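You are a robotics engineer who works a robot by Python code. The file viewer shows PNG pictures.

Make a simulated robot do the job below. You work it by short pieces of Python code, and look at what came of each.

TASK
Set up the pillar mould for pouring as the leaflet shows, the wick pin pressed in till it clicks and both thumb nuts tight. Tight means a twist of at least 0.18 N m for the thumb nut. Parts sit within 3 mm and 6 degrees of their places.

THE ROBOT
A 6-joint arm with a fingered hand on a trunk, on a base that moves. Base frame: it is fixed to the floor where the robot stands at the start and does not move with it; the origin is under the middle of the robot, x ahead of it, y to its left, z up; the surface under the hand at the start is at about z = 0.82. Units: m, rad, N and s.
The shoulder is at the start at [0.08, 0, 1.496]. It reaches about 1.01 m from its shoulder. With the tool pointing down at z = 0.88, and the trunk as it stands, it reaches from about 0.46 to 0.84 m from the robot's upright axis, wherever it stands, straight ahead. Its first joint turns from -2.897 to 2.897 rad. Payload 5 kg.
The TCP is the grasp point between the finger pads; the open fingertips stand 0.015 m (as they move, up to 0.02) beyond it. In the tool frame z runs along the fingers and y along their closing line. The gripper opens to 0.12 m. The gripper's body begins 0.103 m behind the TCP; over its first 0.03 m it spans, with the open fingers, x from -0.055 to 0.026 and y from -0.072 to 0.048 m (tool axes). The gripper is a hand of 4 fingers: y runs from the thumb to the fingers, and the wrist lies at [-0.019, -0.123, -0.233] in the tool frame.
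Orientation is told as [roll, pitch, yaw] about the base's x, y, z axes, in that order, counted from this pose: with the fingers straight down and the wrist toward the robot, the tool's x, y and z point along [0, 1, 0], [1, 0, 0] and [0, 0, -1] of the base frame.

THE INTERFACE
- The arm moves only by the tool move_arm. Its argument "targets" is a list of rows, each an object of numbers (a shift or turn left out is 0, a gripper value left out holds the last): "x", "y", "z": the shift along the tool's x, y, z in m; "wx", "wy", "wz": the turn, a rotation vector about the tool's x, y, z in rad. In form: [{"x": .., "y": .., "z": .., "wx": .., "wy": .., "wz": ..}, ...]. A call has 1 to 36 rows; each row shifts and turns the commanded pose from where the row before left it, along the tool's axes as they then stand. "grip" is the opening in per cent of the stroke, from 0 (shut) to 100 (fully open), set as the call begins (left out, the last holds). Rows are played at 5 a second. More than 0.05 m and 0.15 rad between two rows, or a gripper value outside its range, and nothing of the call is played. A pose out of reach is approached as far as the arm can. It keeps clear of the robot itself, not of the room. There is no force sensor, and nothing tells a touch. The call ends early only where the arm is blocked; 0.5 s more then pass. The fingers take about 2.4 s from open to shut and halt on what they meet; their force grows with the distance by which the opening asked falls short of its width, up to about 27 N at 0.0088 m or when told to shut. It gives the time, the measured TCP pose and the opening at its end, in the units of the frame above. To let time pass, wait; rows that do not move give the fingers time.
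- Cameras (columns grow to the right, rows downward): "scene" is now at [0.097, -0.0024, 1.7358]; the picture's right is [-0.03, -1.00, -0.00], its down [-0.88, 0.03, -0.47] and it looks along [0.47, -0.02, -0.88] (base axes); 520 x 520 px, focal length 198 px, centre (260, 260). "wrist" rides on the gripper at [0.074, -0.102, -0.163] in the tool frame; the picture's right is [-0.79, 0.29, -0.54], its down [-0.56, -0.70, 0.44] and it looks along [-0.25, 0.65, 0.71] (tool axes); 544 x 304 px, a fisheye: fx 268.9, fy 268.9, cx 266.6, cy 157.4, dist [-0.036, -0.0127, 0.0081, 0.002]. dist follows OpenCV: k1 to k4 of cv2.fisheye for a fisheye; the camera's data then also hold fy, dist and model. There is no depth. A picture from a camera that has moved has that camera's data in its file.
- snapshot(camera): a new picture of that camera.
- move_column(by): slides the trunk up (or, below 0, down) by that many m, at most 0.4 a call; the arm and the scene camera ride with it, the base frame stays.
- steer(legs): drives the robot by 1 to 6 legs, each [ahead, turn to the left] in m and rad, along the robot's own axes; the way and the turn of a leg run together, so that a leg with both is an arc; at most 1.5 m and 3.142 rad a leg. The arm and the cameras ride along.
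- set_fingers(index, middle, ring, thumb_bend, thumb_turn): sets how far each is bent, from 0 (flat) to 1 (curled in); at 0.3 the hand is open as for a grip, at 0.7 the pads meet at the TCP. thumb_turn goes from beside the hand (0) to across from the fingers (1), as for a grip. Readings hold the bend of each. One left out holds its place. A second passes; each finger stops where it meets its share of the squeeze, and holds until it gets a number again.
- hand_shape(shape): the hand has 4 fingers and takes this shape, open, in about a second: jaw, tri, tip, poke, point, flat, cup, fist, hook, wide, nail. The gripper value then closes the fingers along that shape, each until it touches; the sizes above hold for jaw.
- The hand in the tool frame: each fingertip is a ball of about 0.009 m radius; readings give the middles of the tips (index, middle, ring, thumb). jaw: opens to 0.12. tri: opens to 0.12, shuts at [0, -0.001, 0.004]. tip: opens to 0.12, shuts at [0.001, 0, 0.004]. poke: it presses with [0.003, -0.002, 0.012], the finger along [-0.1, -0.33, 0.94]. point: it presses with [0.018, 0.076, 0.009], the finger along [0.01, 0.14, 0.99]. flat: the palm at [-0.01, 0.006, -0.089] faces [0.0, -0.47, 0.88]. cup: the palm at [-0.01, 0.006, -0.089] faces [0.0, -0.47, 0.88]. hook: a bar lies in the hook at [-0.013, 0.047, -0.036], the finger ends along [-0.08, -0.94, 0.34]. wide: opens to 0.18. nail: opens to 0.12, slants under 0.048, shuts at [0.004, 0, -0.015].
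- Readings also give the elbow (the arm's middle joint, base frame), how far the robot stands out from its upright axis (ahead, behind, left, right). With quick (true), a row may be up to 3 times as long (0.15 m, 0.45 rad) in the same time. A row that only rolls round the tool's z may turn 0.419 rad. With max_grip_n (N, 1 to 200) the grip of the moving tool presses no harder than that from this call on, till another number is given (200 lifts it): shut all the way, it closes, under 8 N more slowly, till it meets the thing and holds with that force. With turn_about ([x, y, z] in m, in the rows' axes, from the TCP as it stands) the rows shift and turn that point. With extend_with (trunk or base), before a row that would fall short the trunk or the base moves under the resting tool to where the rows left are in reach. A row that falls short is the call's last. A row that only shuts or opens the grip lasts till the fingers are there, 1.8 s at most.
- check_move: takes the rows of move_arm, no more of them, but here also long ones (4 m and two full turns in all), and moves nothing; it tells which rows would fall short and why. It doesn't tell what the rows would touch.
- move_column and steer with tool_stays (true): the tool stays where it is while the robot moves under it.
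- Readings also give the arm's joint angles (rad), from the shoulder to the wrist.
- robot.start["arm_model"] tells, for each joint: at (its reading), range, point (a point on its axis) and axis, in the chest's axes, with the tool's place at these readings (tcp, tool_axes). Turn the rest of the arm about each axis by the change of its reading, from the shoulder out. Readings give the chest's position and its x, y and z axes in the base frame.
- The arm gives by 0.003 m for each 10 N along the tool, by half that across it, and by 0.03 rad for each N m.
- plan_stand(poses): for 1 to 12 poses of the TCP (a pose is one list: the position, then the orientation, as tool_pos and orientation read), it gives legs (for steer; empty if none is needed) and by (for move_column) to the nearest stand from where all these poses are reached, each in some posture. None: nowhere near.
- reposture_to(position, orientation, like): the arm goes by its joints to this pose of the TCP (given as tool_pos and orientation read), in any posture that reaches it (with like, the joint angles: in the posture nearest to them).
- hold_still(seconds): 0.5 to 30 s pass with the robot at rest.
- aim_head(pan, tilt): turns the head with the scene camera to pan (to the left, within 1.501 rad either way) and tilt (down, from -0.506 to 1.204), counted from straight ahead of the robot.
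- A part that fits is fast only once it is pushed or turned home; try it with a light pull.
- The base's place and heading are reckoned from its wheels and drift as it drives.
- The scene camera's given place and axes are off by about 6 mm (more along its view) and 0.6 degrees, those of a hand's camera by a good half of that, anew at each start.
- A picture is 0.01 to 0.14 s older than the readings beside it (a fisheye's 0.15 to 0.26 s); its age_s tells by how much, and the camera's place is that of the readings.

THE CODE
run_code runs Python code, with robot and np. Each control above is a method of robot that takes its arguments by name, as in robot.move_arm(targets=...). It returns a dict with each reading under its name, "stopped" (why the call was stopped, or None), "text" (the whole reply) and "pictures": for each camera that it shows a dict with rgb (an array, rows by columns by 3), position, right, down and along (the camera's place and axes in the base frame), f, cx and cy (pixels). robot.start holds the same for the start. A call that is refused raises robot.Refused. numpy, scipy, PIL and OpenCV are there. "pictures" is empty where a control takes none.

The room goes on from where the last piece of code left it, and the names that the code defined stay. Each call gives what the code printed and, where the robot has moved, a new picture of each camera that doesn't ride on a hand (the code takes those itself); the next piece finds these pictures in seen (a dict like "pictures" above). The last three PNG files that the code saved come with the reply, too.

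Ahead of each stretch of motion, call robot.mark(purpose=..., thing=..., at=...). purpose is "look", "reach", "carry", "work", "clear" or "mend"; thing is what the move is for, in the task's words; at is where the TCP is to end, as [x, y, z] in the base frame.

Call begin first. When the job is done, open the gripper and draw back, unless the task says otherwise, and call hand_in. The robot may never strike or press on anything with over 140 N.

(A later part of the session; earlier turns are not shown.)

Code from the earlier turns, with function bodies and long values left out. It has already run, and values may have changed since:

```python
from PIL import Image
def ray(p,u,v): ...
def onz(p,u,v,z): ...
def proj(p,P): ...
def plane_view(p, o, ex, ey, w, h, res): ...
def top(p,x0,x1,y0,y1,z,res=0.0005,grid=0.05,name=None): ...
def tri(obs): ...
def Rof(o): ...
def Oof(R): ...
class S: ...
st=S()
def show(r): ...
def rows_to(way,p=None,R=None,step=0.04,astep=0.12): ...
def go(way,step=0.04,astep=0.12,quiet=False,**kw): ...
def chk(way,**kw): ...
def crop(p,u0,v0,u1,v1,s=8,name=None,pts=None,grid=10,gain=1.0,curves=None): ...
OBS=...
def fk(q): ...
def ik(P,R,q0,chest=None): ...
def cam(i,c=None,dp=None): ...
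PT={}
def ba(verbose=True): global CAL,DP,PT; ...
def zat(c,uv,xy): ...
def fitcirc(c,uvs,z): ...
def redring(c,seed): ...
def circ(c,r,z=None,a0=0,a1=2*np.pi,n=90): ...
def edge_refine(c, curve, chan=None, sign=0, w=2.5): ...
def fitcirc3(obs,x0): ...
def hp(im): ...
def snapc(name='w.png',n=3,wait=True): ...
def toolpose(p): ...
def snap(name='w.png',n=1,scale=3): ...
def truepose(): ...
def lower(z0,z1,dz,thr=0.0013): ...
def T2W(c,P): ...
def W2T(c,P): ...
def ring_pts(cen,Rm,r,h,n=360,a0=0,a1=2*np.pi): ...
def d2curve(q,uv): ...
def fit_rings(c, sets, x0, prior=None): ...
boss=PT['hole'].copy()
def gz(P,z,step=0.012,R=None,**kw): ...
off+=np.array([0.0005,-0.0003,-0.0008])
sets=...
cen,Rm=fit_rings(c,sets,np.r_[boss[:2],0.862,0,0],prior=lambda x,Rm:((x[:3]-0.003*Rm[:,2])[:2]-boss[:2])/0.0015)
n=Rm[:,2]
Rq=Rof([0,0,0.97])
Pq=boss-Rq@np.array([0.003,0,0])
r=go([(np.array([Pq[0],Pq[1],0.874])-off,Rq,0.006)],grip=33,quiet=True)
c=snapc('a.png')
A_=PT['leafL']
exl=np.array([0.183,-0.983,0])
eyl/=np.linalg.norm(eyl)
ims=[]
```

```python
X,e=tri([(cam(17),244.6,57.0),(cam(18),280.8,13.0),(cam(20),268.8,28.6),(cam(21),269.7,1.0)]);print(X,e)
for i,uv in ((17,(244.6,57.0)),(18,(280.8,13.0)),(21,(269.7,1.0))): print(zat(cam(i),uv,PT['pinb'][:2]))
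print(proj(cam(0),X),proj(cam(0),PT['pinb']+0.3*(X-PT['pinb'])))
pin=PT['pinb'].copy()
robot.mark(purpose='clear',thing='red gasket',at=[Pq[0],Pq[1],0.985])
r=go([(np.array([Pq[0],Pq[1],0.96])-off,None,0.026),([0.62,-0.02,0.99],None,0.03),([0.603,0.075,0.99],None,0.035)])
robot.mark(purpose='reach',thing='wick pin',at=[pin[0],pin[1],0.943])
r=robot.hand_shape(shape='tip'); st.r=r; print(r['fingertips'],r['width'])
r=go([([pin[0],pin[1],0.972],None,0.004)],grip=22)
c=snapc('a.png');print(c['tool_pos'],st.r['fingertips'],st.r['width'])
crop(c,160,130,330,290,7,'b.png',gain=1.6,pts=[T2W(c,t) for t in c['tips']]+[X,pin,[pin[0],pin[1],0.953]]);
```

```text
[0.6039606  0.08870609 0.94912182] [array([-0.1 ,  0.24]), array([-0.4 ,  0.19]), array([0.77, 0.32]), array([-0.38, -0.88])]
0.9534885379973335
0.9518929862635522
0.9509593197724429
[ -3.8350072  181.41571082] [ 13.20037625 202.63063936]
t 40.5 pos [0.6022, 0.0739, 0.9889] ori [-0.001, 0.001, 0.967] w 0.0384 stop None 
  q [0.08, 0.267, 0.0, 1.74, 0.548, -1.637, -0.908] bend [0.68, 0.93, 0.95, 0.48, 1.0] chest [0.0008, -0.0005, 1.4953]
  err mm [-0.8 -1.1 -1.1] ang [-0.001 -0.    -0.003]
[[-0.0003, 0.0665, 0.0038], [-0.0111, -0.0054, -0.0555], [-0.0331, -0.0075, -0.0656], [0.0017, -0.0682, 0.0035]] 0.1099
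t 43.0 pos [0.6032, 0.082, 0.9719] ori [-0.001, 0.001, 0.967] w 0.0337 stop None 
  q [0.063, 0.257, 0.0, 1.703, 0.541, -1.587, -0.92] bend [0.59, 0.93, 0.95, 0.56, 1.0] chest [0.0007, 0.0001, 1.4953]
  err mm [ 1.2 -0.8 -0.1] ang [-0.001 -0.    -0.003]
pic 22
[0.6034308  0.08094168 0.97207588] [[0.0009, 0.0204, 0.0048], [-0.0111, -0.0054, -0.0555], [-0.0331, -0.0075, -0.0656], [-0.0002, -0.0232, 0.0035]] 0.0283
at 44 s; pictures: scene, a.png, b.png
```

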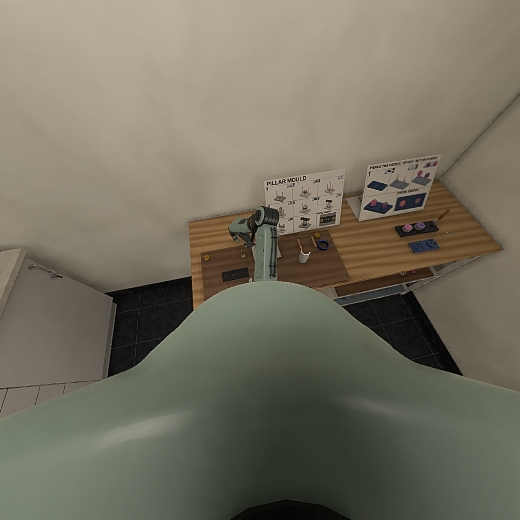

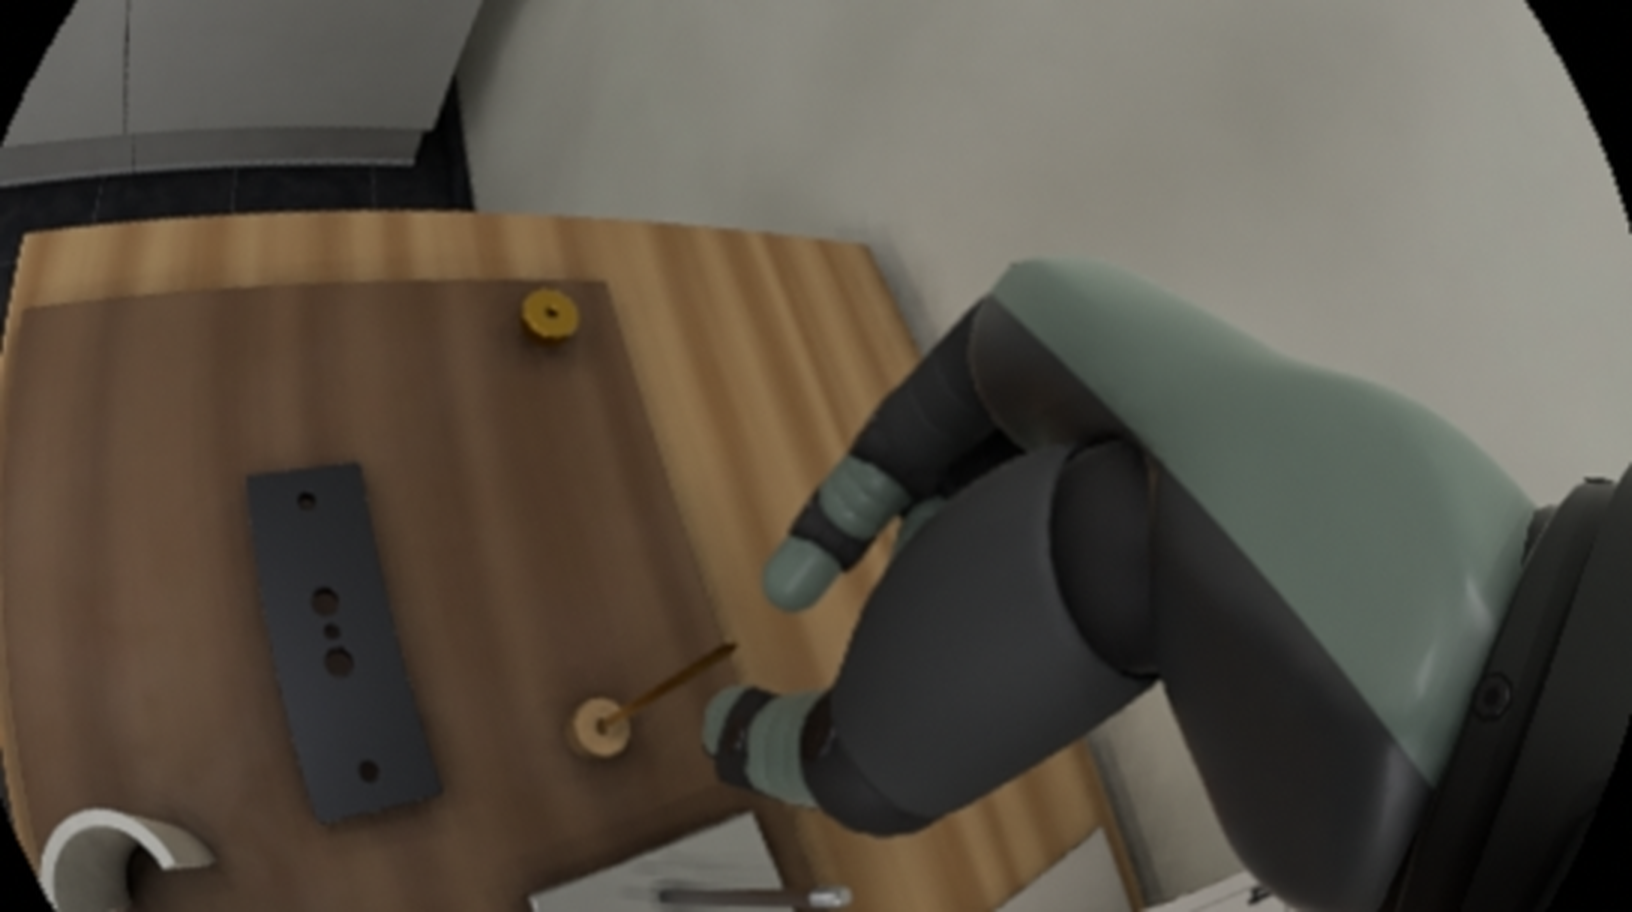

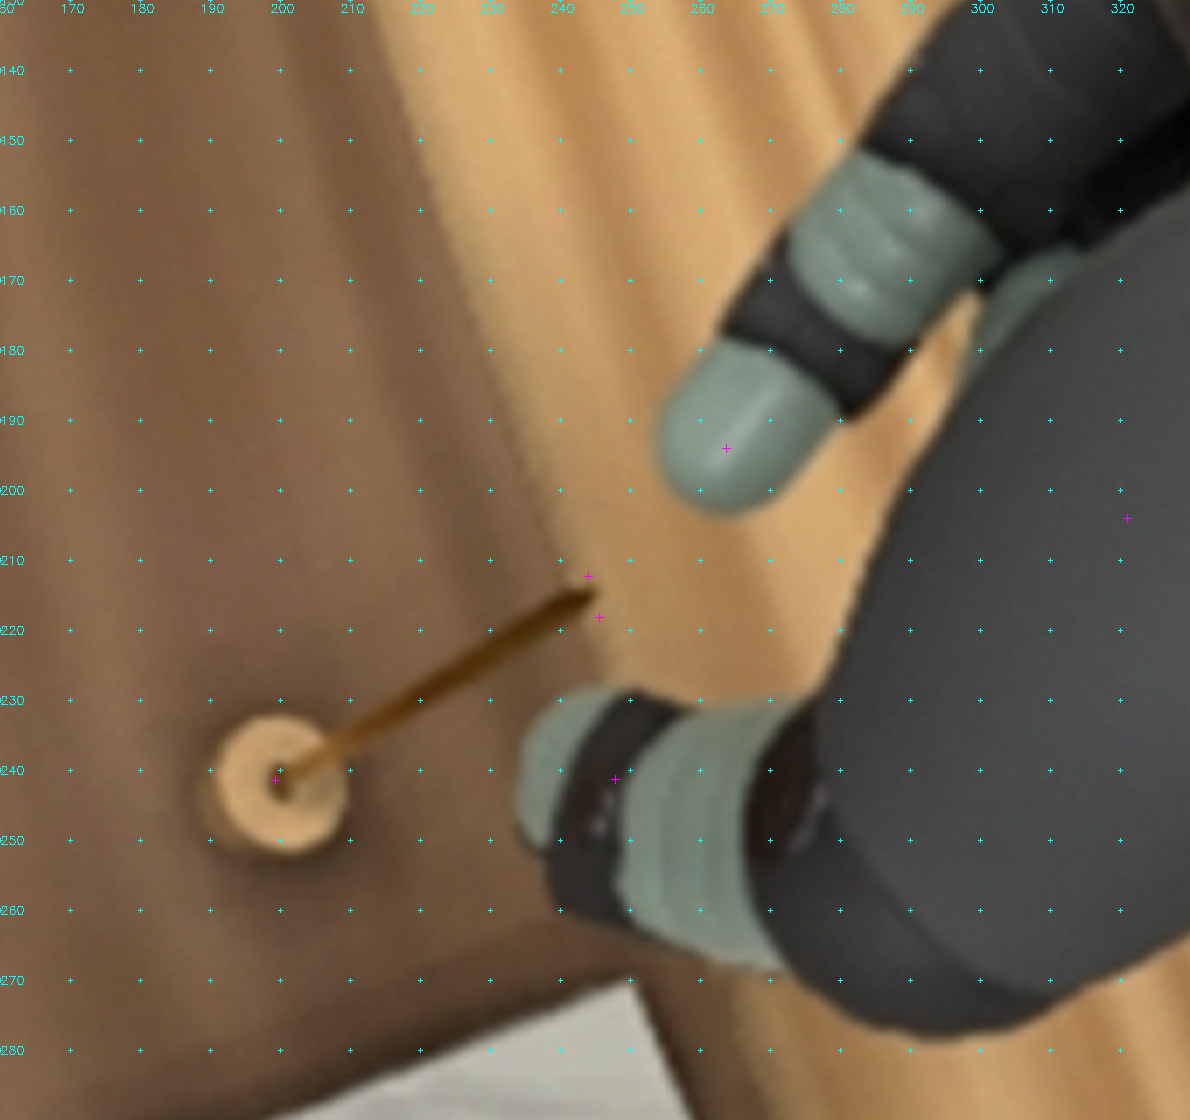

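```python
crop(c,5,145,155,304,8,'a.png',gain=2.0,pts=[PT[k] for k in PT if k.startswith('pl')])
ims=[crop(c,165,88,205,123,12,grid=5,gain=1.6),crop(c,225,198,265,233,12,grid=5,gain=1.6)]
Image.fromarray(np.hstack(ims)).save('b.png')
ims=[crop(cam(18),0,0,170,110,8,gain=2.0,pts=[PT[k] for k in PT if k.startswith('pl')])]
Image.fromarray(np.hstack(ims)).save('c.png')
```

```text
at 44 s; pictures: a.png, b.png, c.png
```

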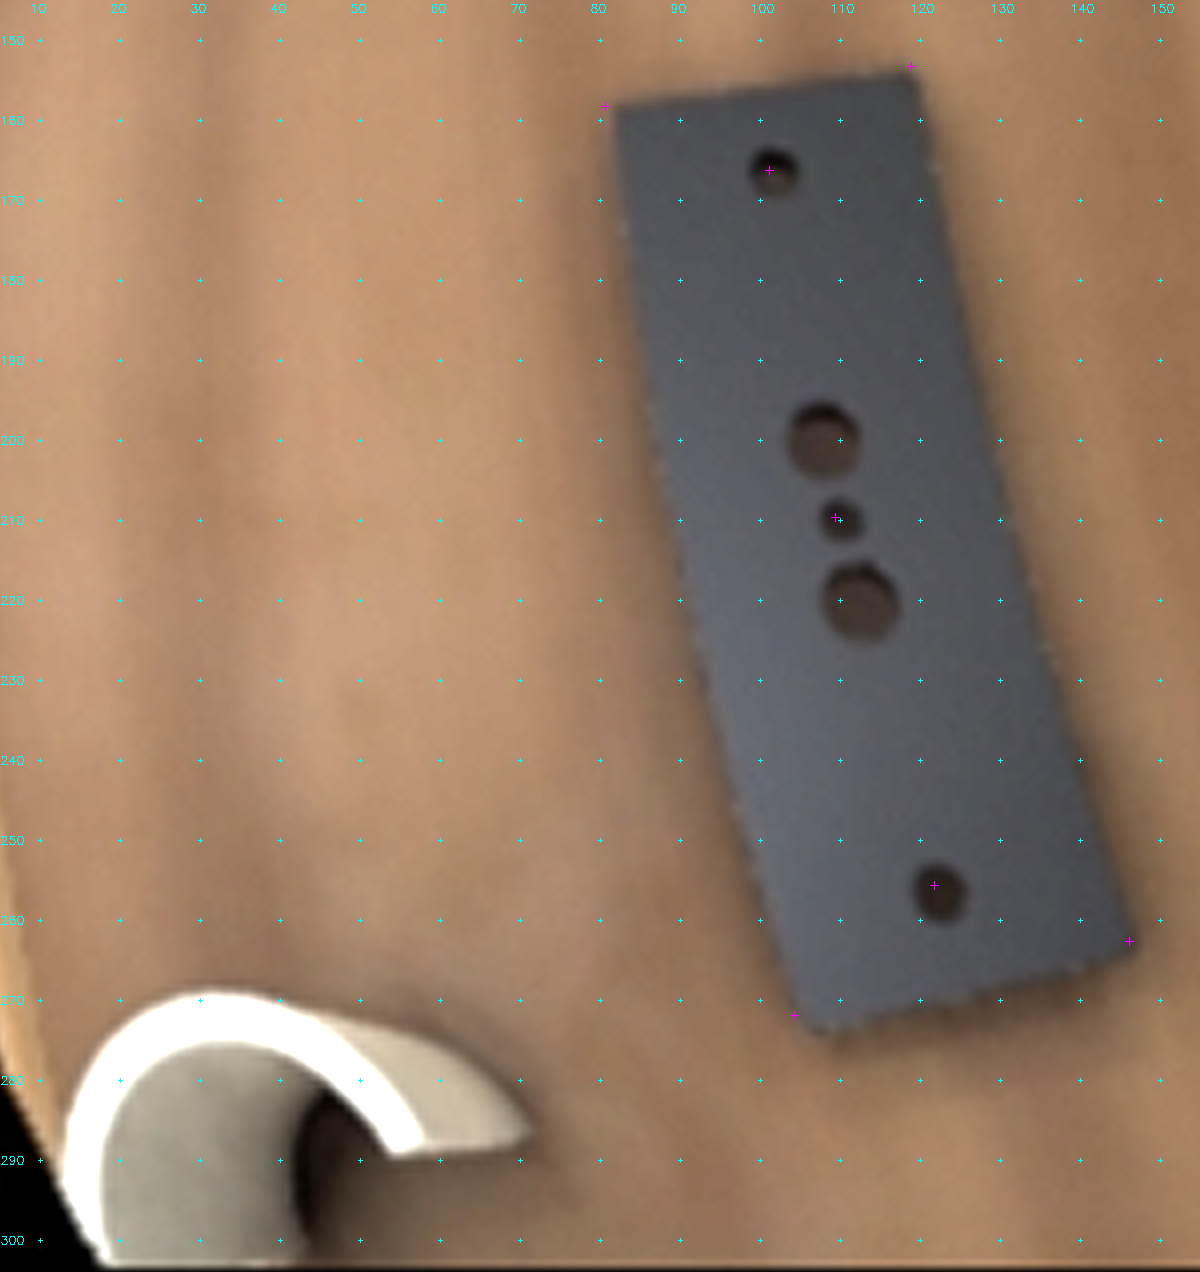

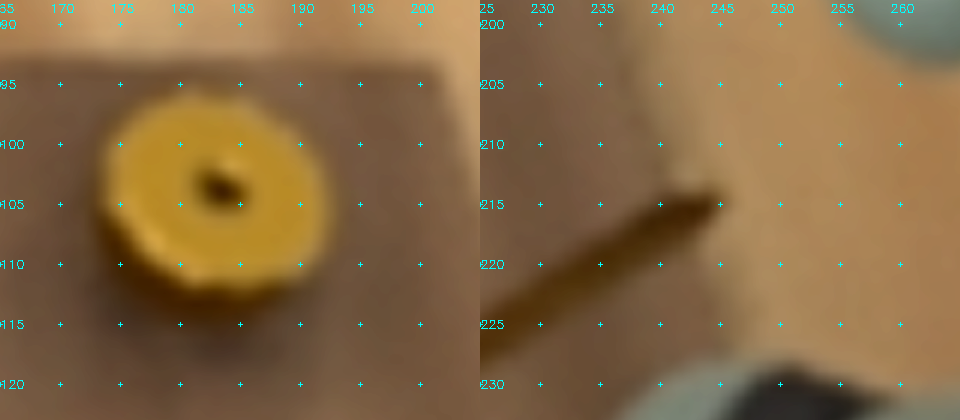

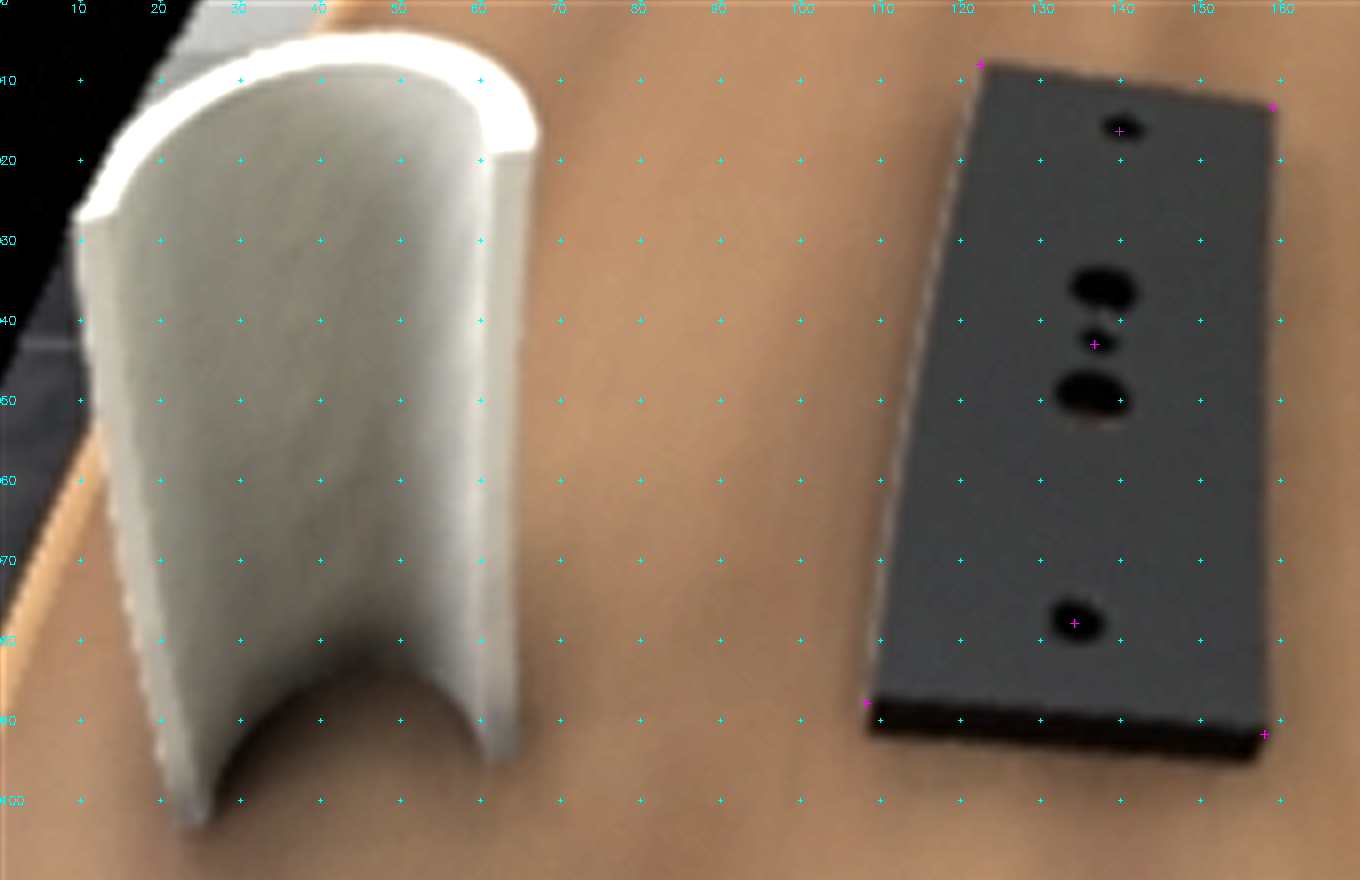

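```python
OBS['pint']={17:(244.6,57.0),18:(280.8,13.0),21:(269.7,1.0),22:(245.3,214.6)}
OBS['pinb'].update({18:(222.0,89.3),21:(206.7,90.6),22:(200.2,242.0)})
OBS['plR'].update({18:(134.7,77.7),22:(122.4,256.6)})
OBS['plL']={17:(129.6,50),18:(140.4,16.0),22:(101.7,166.5)}
OBS['plC']={17:(127,77.8),18:(137.2,42.5),22:(110.0,210.0)}
OBS['plFL']={17:(114,42),18:(123.0,7.5),22:(81.6,158.2)}
OBS['plBL']={17:(146.8,45.7),18:(159.6,13.0),22:(119.6,153.3)}
OBS['plFR'].update({18:(109.0,87.0),22:(105.8,274.8)}); OBS['plFR'][9]=(174.3,18.8)
OBS['plBR'].update({18:(158.6,90.8),22:(147.3,264.2)})
OBS['nutL']={17:(206.8,28.3),22:(183.2,103.7)}
OBS['h2B']={17:(62.3,75.6),18:(63.8,18.9),22:(55.8,289.2)}
OBS['h2F']={17:(20.3,83.8),18:(11.7,27.2)}
OBS['hole'].update({20:(246.5,204.3),21:(262.0,211.6)})
OBS['cBL'][22]=(250.5,269.5)
ba()
```

```text
CAL [ 2.01 -1.06  4.19 -4.12  5.1  -5.73] sd [0.57 0.59 0.87 1.63 1.71 1.04] cost 32.7
hole [ 0.624  -0.0374  0.8632] [0.6 0.5 1. ] {0: [0.0, -0.0], 2: [0.1, -0.2], 6: [-0.1, 0.1], 7: [-0.2, -0.1], 17: [-0.3, 0.1], 9: [0.1, -0.0], 20: [0.2, 0.1], 21: [0.0, -0.1]}
cBL [0.6599 0.0417 0.8462] [0.7 0.6 1.2] {0: [0.1, -0.3], 2: [-0.2, -0.2], 7: [0.0, 0.1], 17: [-0.0, 0.1], 22: [-0.2, 0.2]}
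cBR [ 0.6876 -0.0955  0.8463] [0.8 0.6 1.1] {0: [-0.2, 0.0], 2: [0.1, -0.1], 6: [0.2, 0.4], 7: [0.2, -0.2], 9: [-0.1, 0.0]}
cFR [ 0.5888 -0.116   0.8465] [0.6 0.5 1.1] {0: [0.1, 0.1], 2: [-0.2, 0.3], 6: [0.1, 0.0], 7: [0.4, 0.3], 17: [0.1, -0.3], 9: [-0.3, -0.3]}
pLb [0.6137 0.0134 0.8477] [0.6 0.6 1.1] {0: [-0.2, 0.1], 2: [0.2, -0.2], 6: [0.1, 0.1], 7: [0.0, -0.1], 17: [-0.1, -0.0], 9: [-0.0, 0.1]}
pRb [ 0.6348 -0.0881  0.8475] [0.7 0.5 1.1] {0: [0.0, 0.3], 2: [0.2, -0.0], 6: [0.1, -0.1], 7: [-0.0, 0.0], 17: [-0.0, -0.3], 9: [-0.1, 0.1]}
pRt [ 0.6348 -0.0874  0.9591] [0.7 0.5 1. ] {0: [0.2, -0.1], 2: [-0.2, 0.0], 7: [-0.1, 0.3], 9: [0.1, -0.3]}
leafL [ 0.7287 -0.0595  0.8248] [1.  0.8 1.4] {0: [0.2, 0.0], 2: [0.0, -0.1], 6: [-0.2, 0.0]}
cFL [0.5614 0.0216 0.846 ] [0.6 0.6 1. ] {0: [-0.2, 0.1], 6: [-0.3, -0.1], 7: [-0.1, -0.2], 17: [0.3, 0.3], 9: [-0.1, 0.1]}
h1L [ 0.583  -0.2073  0.9181] [1.  0.6 1.3] {2: [0.3, 0.4], 6: [-0.2, -0.3]}
h1R [ 0.5737 -0.2464  0.9179] [1.  0.5 1.3] {2: [0.3, 0.6], 6: [-0.2, -0.4]}
nutR [ 0.7217 -0.324   0.8489] [1.7 0.7 1.8] {2: [-0.0, -0.0], 6: [0.0, 0.0]}
gask [ 0.4625 -0.251   0.8379] [0.7 0.4 1.6] {6: [0.2, 0.0], 7: [-0.1, -0.1]}
pLt [0.6143 0.0145 0.9593] [0.6 0.7 1.1] {0: [-0.0, 0.0], 17: [0.0, 0.0]}
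pinb [0.6023 0.0824 0.8449] [0.6 0.7 1.1] {0: [-0.2, 0.1], 9: [-0.1, -0.3], 17: [0.3, 0.0], 18: [0.1, 0.3], 21: [-0.2, -0.0], 22: [0.1, 0.0]}
plR [0.5109 0.0703 0.8397] [0.6 0.6 1.1] {9: [-0.1, 0.0], 17: [-0.0, 0.3], 18: [-0.0, -0.2], 22: [0.1, -0.0]}
plFR [0.4894 0.0511 0.8398] [0.6 0.6 1.1] {9: [0.9, 0.2], 17: [-0.1, 0.0], 18: [-0.1, 0.0], 22: [-0.2, -0.2]}
plBR [0.5376 0.0616 0.8392] [0.5 0.6 1.1] {0: [-0.4, 0.3], 9: [0.4, -0.3], 17: [0.1, 0.3], 18: [0.0, 0.2], 22: [-0.2, -0.3]}
pint [0.6038 0.0869 0.9498] [0.6 0.7 0.9] {17: [-0.2, 0.4], 18: [0.1, 0.0], 21: [0.2, -0.2], 22: [-0.2, -0.1]}
plL [0.49   0.1723 0.8393] [0.6 1.  1.4] {17: [-0.0, -0.0], 18: [-0.0, 0.0], 22: [0.1, 0.0]}
plC [0.5004 0.1213 0.8394] [0.6 0.8 1.3] {17: [-0.0, -0.1], 18: [0.0, 0.1], 22: [0.0, 0.0]}
plFL [0.4633 0.1808 0.8392] [0.7 1.1 1.4] {17: [0.1, -0.1], 18: [0.1, 0.2], 22: [-0.3, 0.0]}
plBL [0.5118 0.1909 0.8393] [0.6 1.2 1.4] {17: [0.1, -0.1], 18: [-0.0, 0.1], 22: [-0.1, 0.0]}
nutL [0.5974 0.2724 0.847 ] [1.1 2.2 2.2] {17: [0.1, 0.0], 22: [-0.1, 0.0]}
h2B [0.4457 0.0359 0.9166] [0.6 0.5 0.9] {17: [-0.2, -0.0], 18: [-0.1, -0.1], 22: [0.3, -0.1]}
h2F [0.4091 0.019  0.916 ] [1.4 1.5 1.8] {17: [0.2, -0.0], 18: [-0.2, 0.0]}
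at 44 s; pictures: none, as the robot has not moved
```

```python
Rq=st.R.copy()
G=PT['pinb']+(PT['pint']-PT['pinb'])*(0.936-0.845)/(0.9498-0.845)
Pg=G-Rq@np.array([0.0005,0.0015,0.004]); print(G,Pg)
off=np.array([0.0010,-0.0012,0.0])
e=gz(Pg,Pg[2],step=0.012,grip=14)
if np.abs(e[:2]@Rq[:2,0])>0.0005:
    off+=e; e=gz(Pg,Pg[2])
c=snapc(None);print(W2T(c,G),st.r['fingertips'],st.r['width'])
crop(c,190,160,310,270,9,'b.png',gain=1.6,pts=[T2W(c,t) for t in c['tips']]+[PT['pint'],PT['pinb'],G]);
```

```text
[0.60363985 0.08632662 0.93602433] [0.60320435 0.08480664 0.94002433]
want [0.6032 0.0848 0.94  ] err mm [-0.8  1.2  0.4] ang [-0.0017 -0.0025 -0.001 ] w 0.0152 None
want [0.6032 0.0848 0.94  ] err mm [ 1.7 -0.6 -2.2] ang [-0.0009 -0.0028 -0.0028] w 0.0164 None
pic 23
[0.00207507 0.00120302 0.00175815] [[0.0024, 0.0172, 0.0042], [-0.0107, -0.0038, -0.0548], [-0.0334, -0.0078, -0.0647], [-0.0006, -0.0188, 0.0043]] 0.0164
at 46 s; pictures: scene, b.png
```

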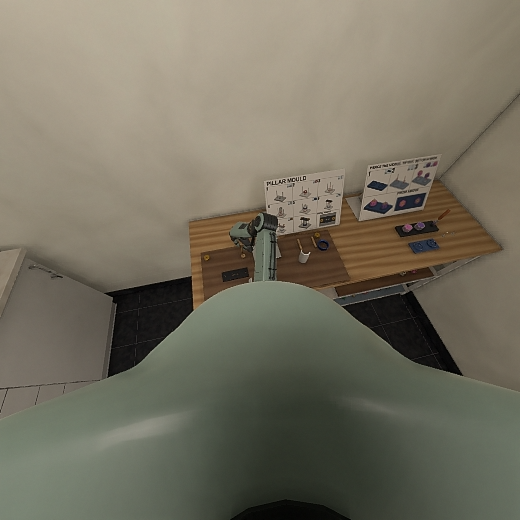

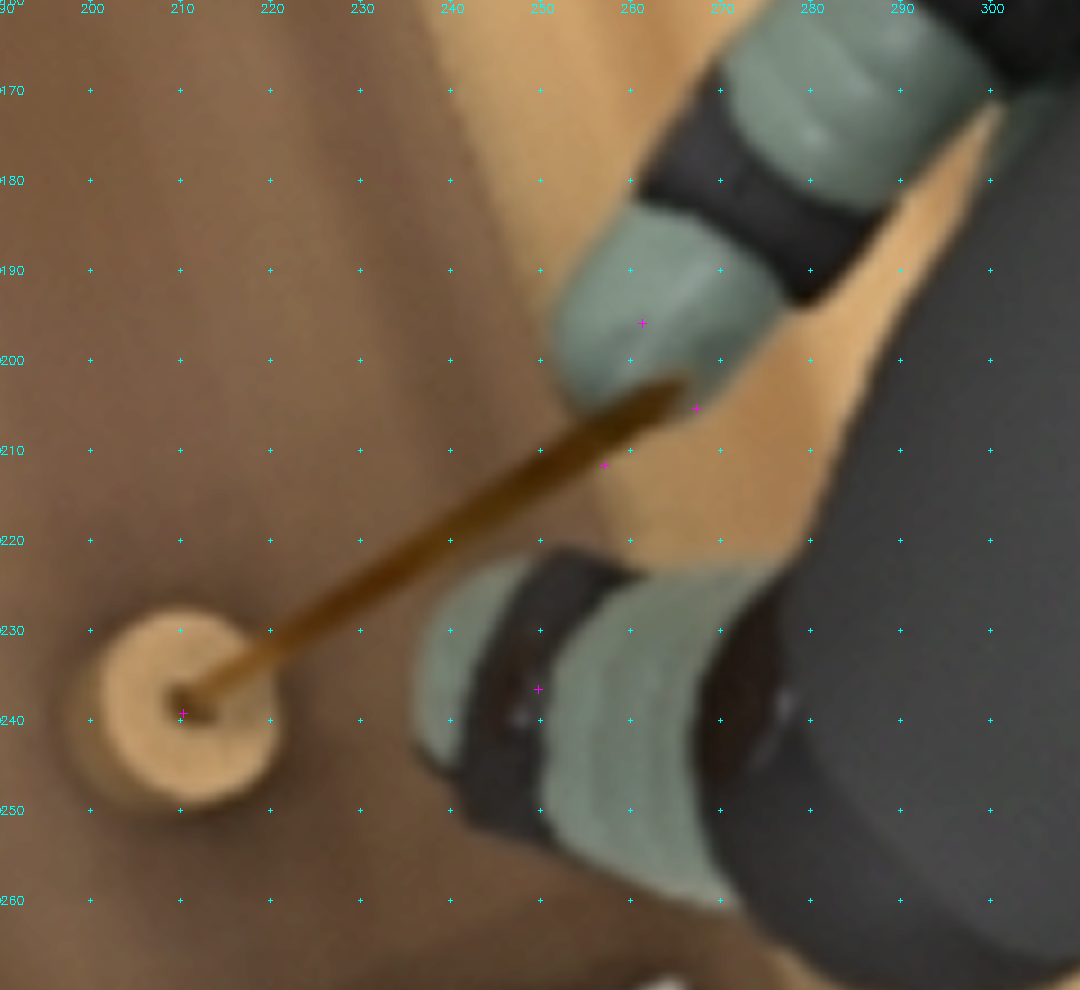

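```python
for z in (0.950,0.952,0.954):
    print(z,[np.round((onz(cam(i),*uv,z)-PT['pinb'])[:2]*1e3,1).tolist() for i,uv in ((17,(244.6,57.0)),(18,(280.8,13.0)),(20,(268.8,28.6)),(21,(269.7,1.0)),(22,(245.3,214.6)),(23,(266.2,201.5)))])
    Tp=onz(c,266.2,201.5,z); Gt=W2T(c,PT['pinb']+(Tp-PT['pinb'])*(0.934-0.845)/(z-0.845)); print('   grip pt in tool',np.round(Gt,4))
print(st.p,c['tool_pos'])
```

```text
0.95 [[1.5, 5.6], [1.6, 5.1], [0.4, 4.6], [0.8, 2.9], [2.0, 4.0], [1.2, 7.4]]
   grip pt in tool [0.0037 0.003  0.0038]
0.952 [[0.3, 2.8], [-0.6, 0.4], [-1.4, 0.8], [-1.9, -1.9], [0.8, 3.5], [-0.3, 6.8]]
   grip pt in tool [0.0044 0.0017 0.0038]
0.954 [[-1.0, 0.0], [-2.7, -4.3], [-3.2, -3.1], [-4.5, -6.7], [-0.5, 3.0], [-1.8, 6.2]]
   grip pt in tool [0.0051 0.0005 0.0038]
[0.60297482 0.0848384  0.93962304] [0.60466064 0.08416046 0.93778786]
at 46 s; pictures: none, as the robot has not moved
```

```python
r=go([(st.p+0.0030*st.R[:,0],None)],quiet=True)
c=snapc(None);print(c['tool_pos'],st.p,st.r['fingertips'],st.r['width'])
crop(c,190,160,310,270,9,'b.png',gain=1.6,pts=[T2W(c,t) for t in c['tips']]+[PT['pinb'],T2W(c,[0.0007,0.002,0.004]),T2W(c,[0.0007,-0.002,0.004])]);
```

```text
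pic 24
[0.59976345 0.08454291 0.93990147] [0.60050016 0.0865343  0.93962304] [[0.0024, 0.0172, 0.0042], [-0.0107, -0.0038, -0.0548], [-0.0334, -0.0078, -0.0647], [-0.0006, -0.0188, 0.0043]] 0.0164
at 47 s; pictures: scene, b.png
```

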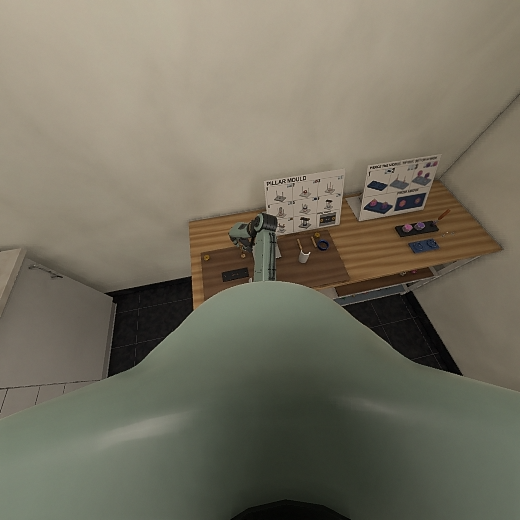

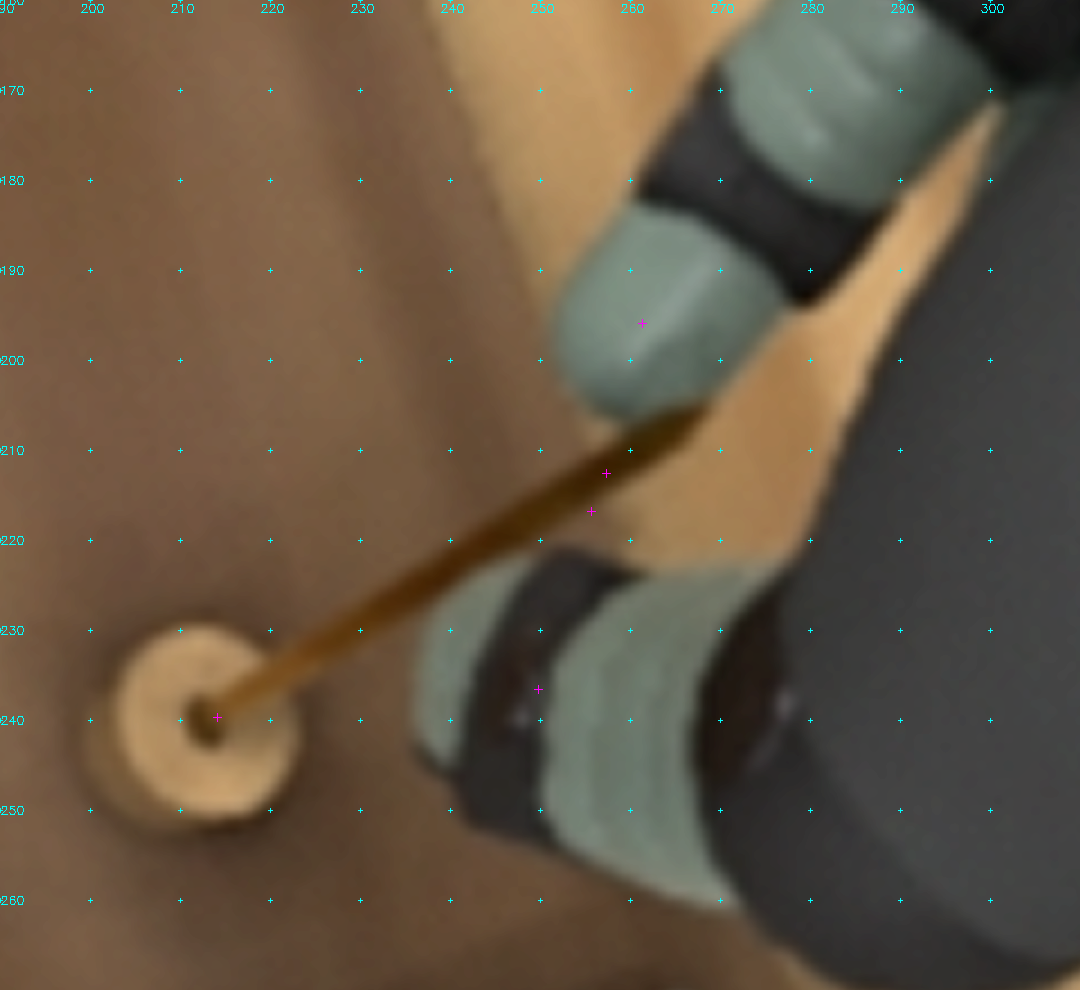

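```python
def tray(c,u,v):
    return W2T(c,c['position']),c['tool_R'].T@ray(c,u,v)
def t_at(c,u,v,z):
    o_,d=tray(c,u,v); return o_+d*(z-o_[2])/d[2]
tp=t_at(c,269.0,204.8,0.9396-0.951); bp=t_at(c,213.5,239.8,0.9396-0.845); gp=tp+(bp-tp)*(0.004-tp[2])/(bp[2]-tp[2]); print(tp,bp,gp)
if abs(gp[0]-0.0007)<0.0013:
    r=robot.move_arm(targets=[{}],grip=0,max_grip_n=12); st.r=r; show(r); print(r['fingertips'])
    c=snapc(None)
    crop(c,190,160,310,270,9,'a.png',gain=1.6,pts=[T2W(c,t) for t in c['tips']]);
```

```text
[ 0.00080239  0.00347743 -0.0114    ] [-0.00256007 -0.00097754  0.0946    ] [0.00031388 0.0028302  0.004     ]
t 48.2 pos [0.6006, 0.0868, 0.9387] ori [-0.002, -0.001, 0.968] w 0.0 stop None 
  q [0.056, 0.234, 0.0, 1.639, 0.539, -1.508, -0.958] bend [0.69, 0.96, 0.98, 0.71, 1.0] chest [0.0006, -0.0, 1.4953]
[[0.0037, 0.007, 0.005], [-0.0117, -0.0038, -0.0618], [-0.0332, -0.0083, -0.071], [0.0006, -0.009, 0.0026]]
pic 25
at 49 s; pictures: scene, a.png
```

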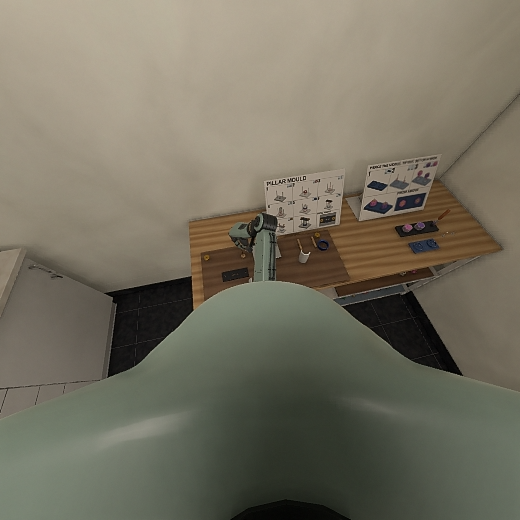

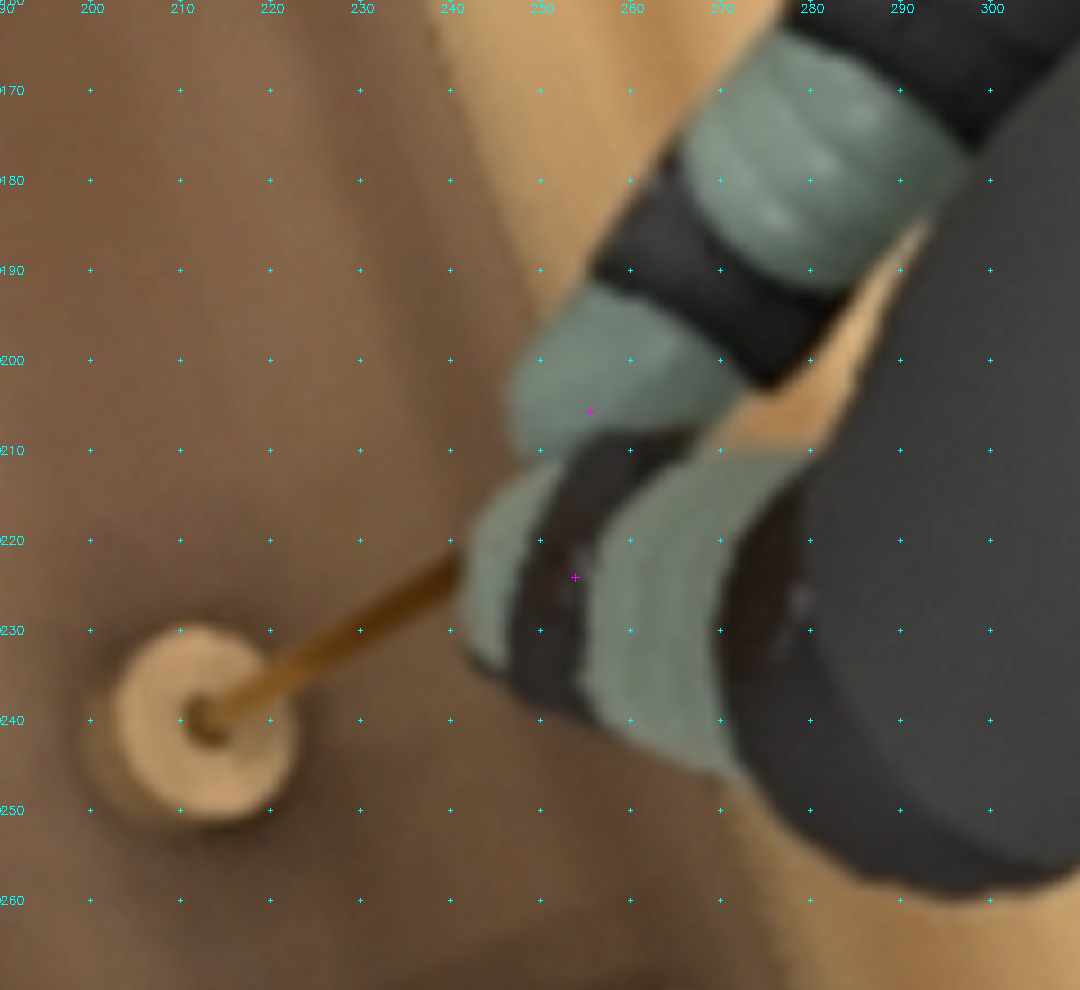

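```python
robot.mark(purpose='carry',thing='wick pin',at=[0.624,-0.037,0.98])
r=go([(st.p+[0,0,0.012],None,0.006),(st.p+[0,0,0.045],None,0.012)]);print(r['fingertips'])
c=snapc('w.png')
crop(c,170,180,290,275,10,'a.png',gain=1.8,grid=5);
```

```text
t 50.2 pos [0.6012, 0.085, 0.9845] ori [-0.002, -0.001, 0.968] w 0.0 stop None 
  q [0.058, 0.26, 0.0, 1.737, 0.539, -1.616, -0.895] bend [0.69, 1.0, 1.0, 0.7, 1.0] chest [0.0007, -0.0, 1.4953]
  err mm [ 0.7 -1.5 -0.1] ang [-0.    -0.002 -0.002]
[[0.0037, 0.007, 0.005], [-0.0113, -0.003, -0.0691], [-0.033, -0.0052, -0.0765], [0.0006, -0.009, 0.0026]]
pic 26
at 51 s; pictures: scene, w.png, a.png
```

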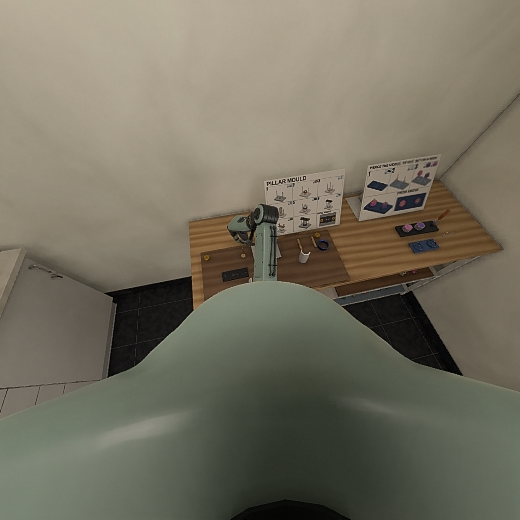

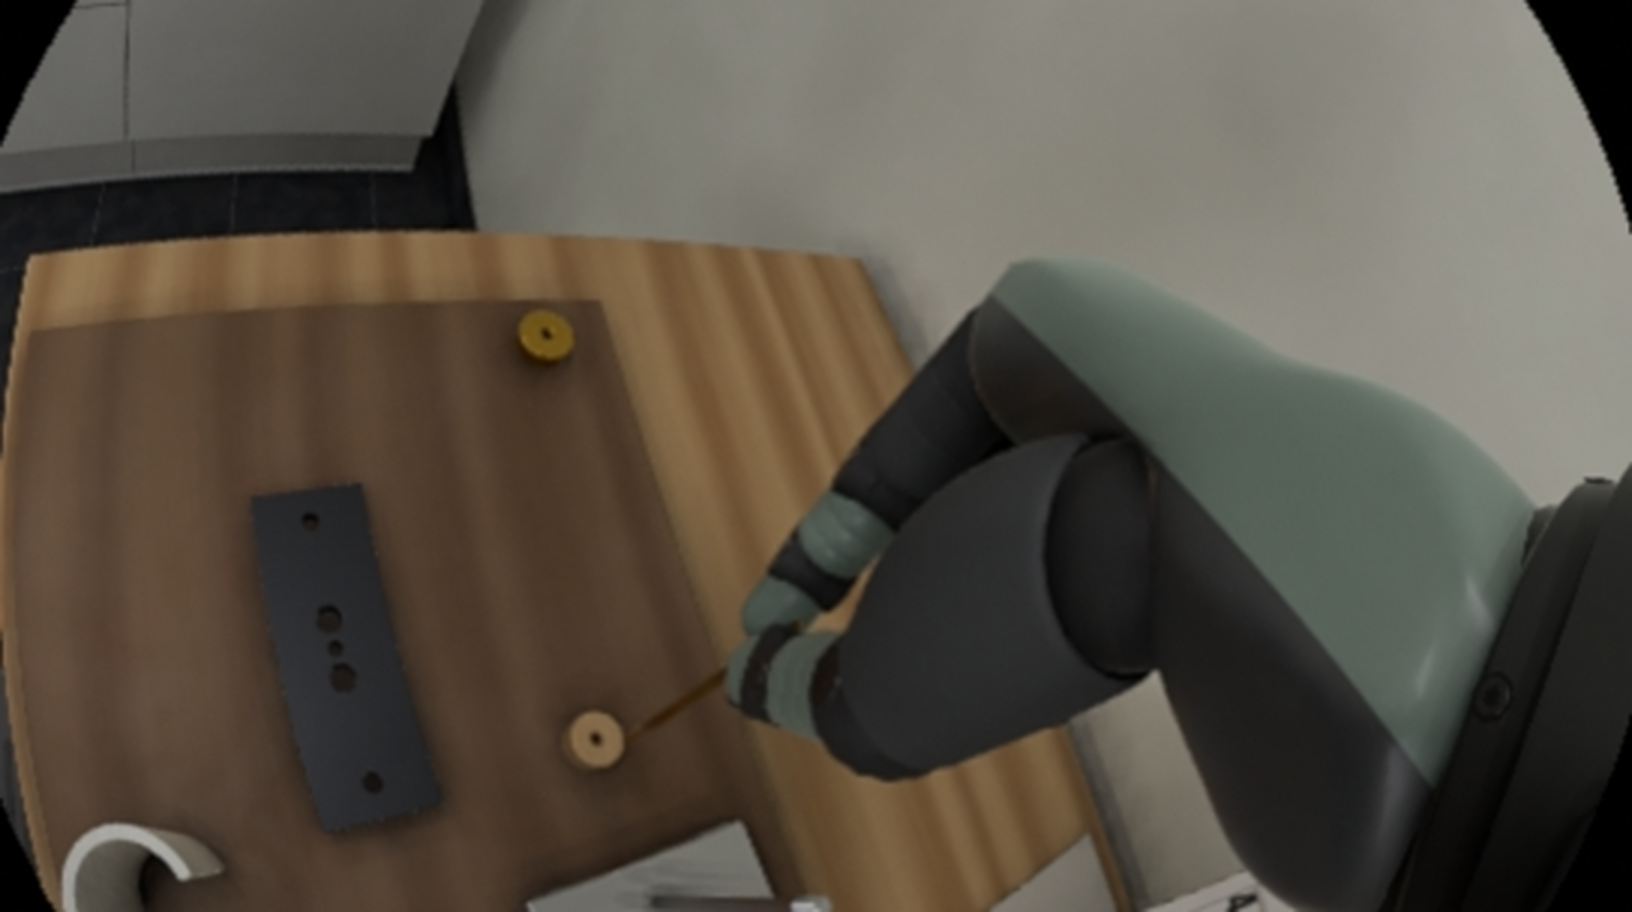

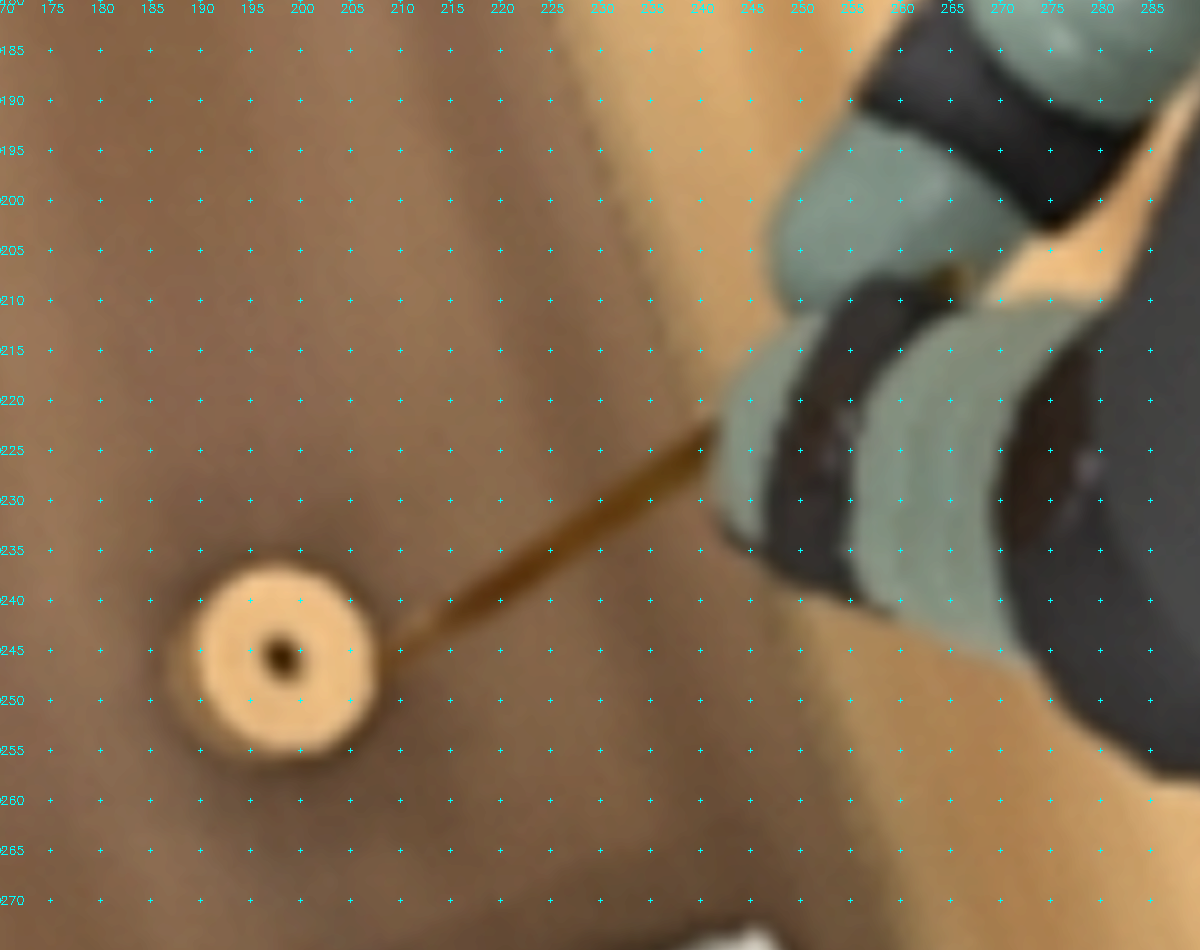

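```python
tp=t_at(c,265.5,207.5,-0.011)
for zt in (0.100,0.105,0.110): print(np.round(t_at(c,209,246.5,zt),4))
bp=t_at(c,209,246.5,0.105); print(tp,bp)
hole=PT['hole'].copy()
Rq=Rof([0,0,0.97])
Pt=hole+[0,0,0.010]-Rq@bp; print(Pt)
robot.mark(purpose='carry',thing='wick pin',at=list(Pt))
r=go([([0.585,0.04,0.988],None),([0.59,-0.005,0.988],None),(Pt,Rq,0.02)],step=0.025);print(r['fingertips'])
c=snapc('w.png',n=6)
crop(c,180,200,280,275,12,'a.png',gain=1.5,grid=5,pts=[hole]);
```

```text
[-0.0026 -0.0083  0.1   ]
[-0.004  -0.0065  0.105 ]
[-0.0054 -0.0048  0.11  ]
[ 0.0024981   0.00015011 -0.011     ] [-0.00401715 -0.00654768  0.105     ]
[ 0.62435891 -0.02975673  0.9782241 ]
t 52.6 pos [0.6233, -0.0291, 0.9768] ori [0.0, -0.002, 0.972] w 0.0 stop None 
  q [0.279, 0.358, 0.0, 1.567, 0.611, -1.672, -1.107] bend [0.69, 1.0, 1.0, 0.7, 1.0] chest [0.0007, -0.0002, 1.4953]
  err mm [-1.1  0.7 -1.4] ang [ 0.002 -0.001  0.002]
[[0.0037, 0.007, 0.005], [-0.0113, -0.003, -0.0691], [-0.033, -0.0052, -0.0765], [0.0013, -0.0084, 0.0027]]
pic 27
at 53 s; pictures: scene, w.png, a.png
```

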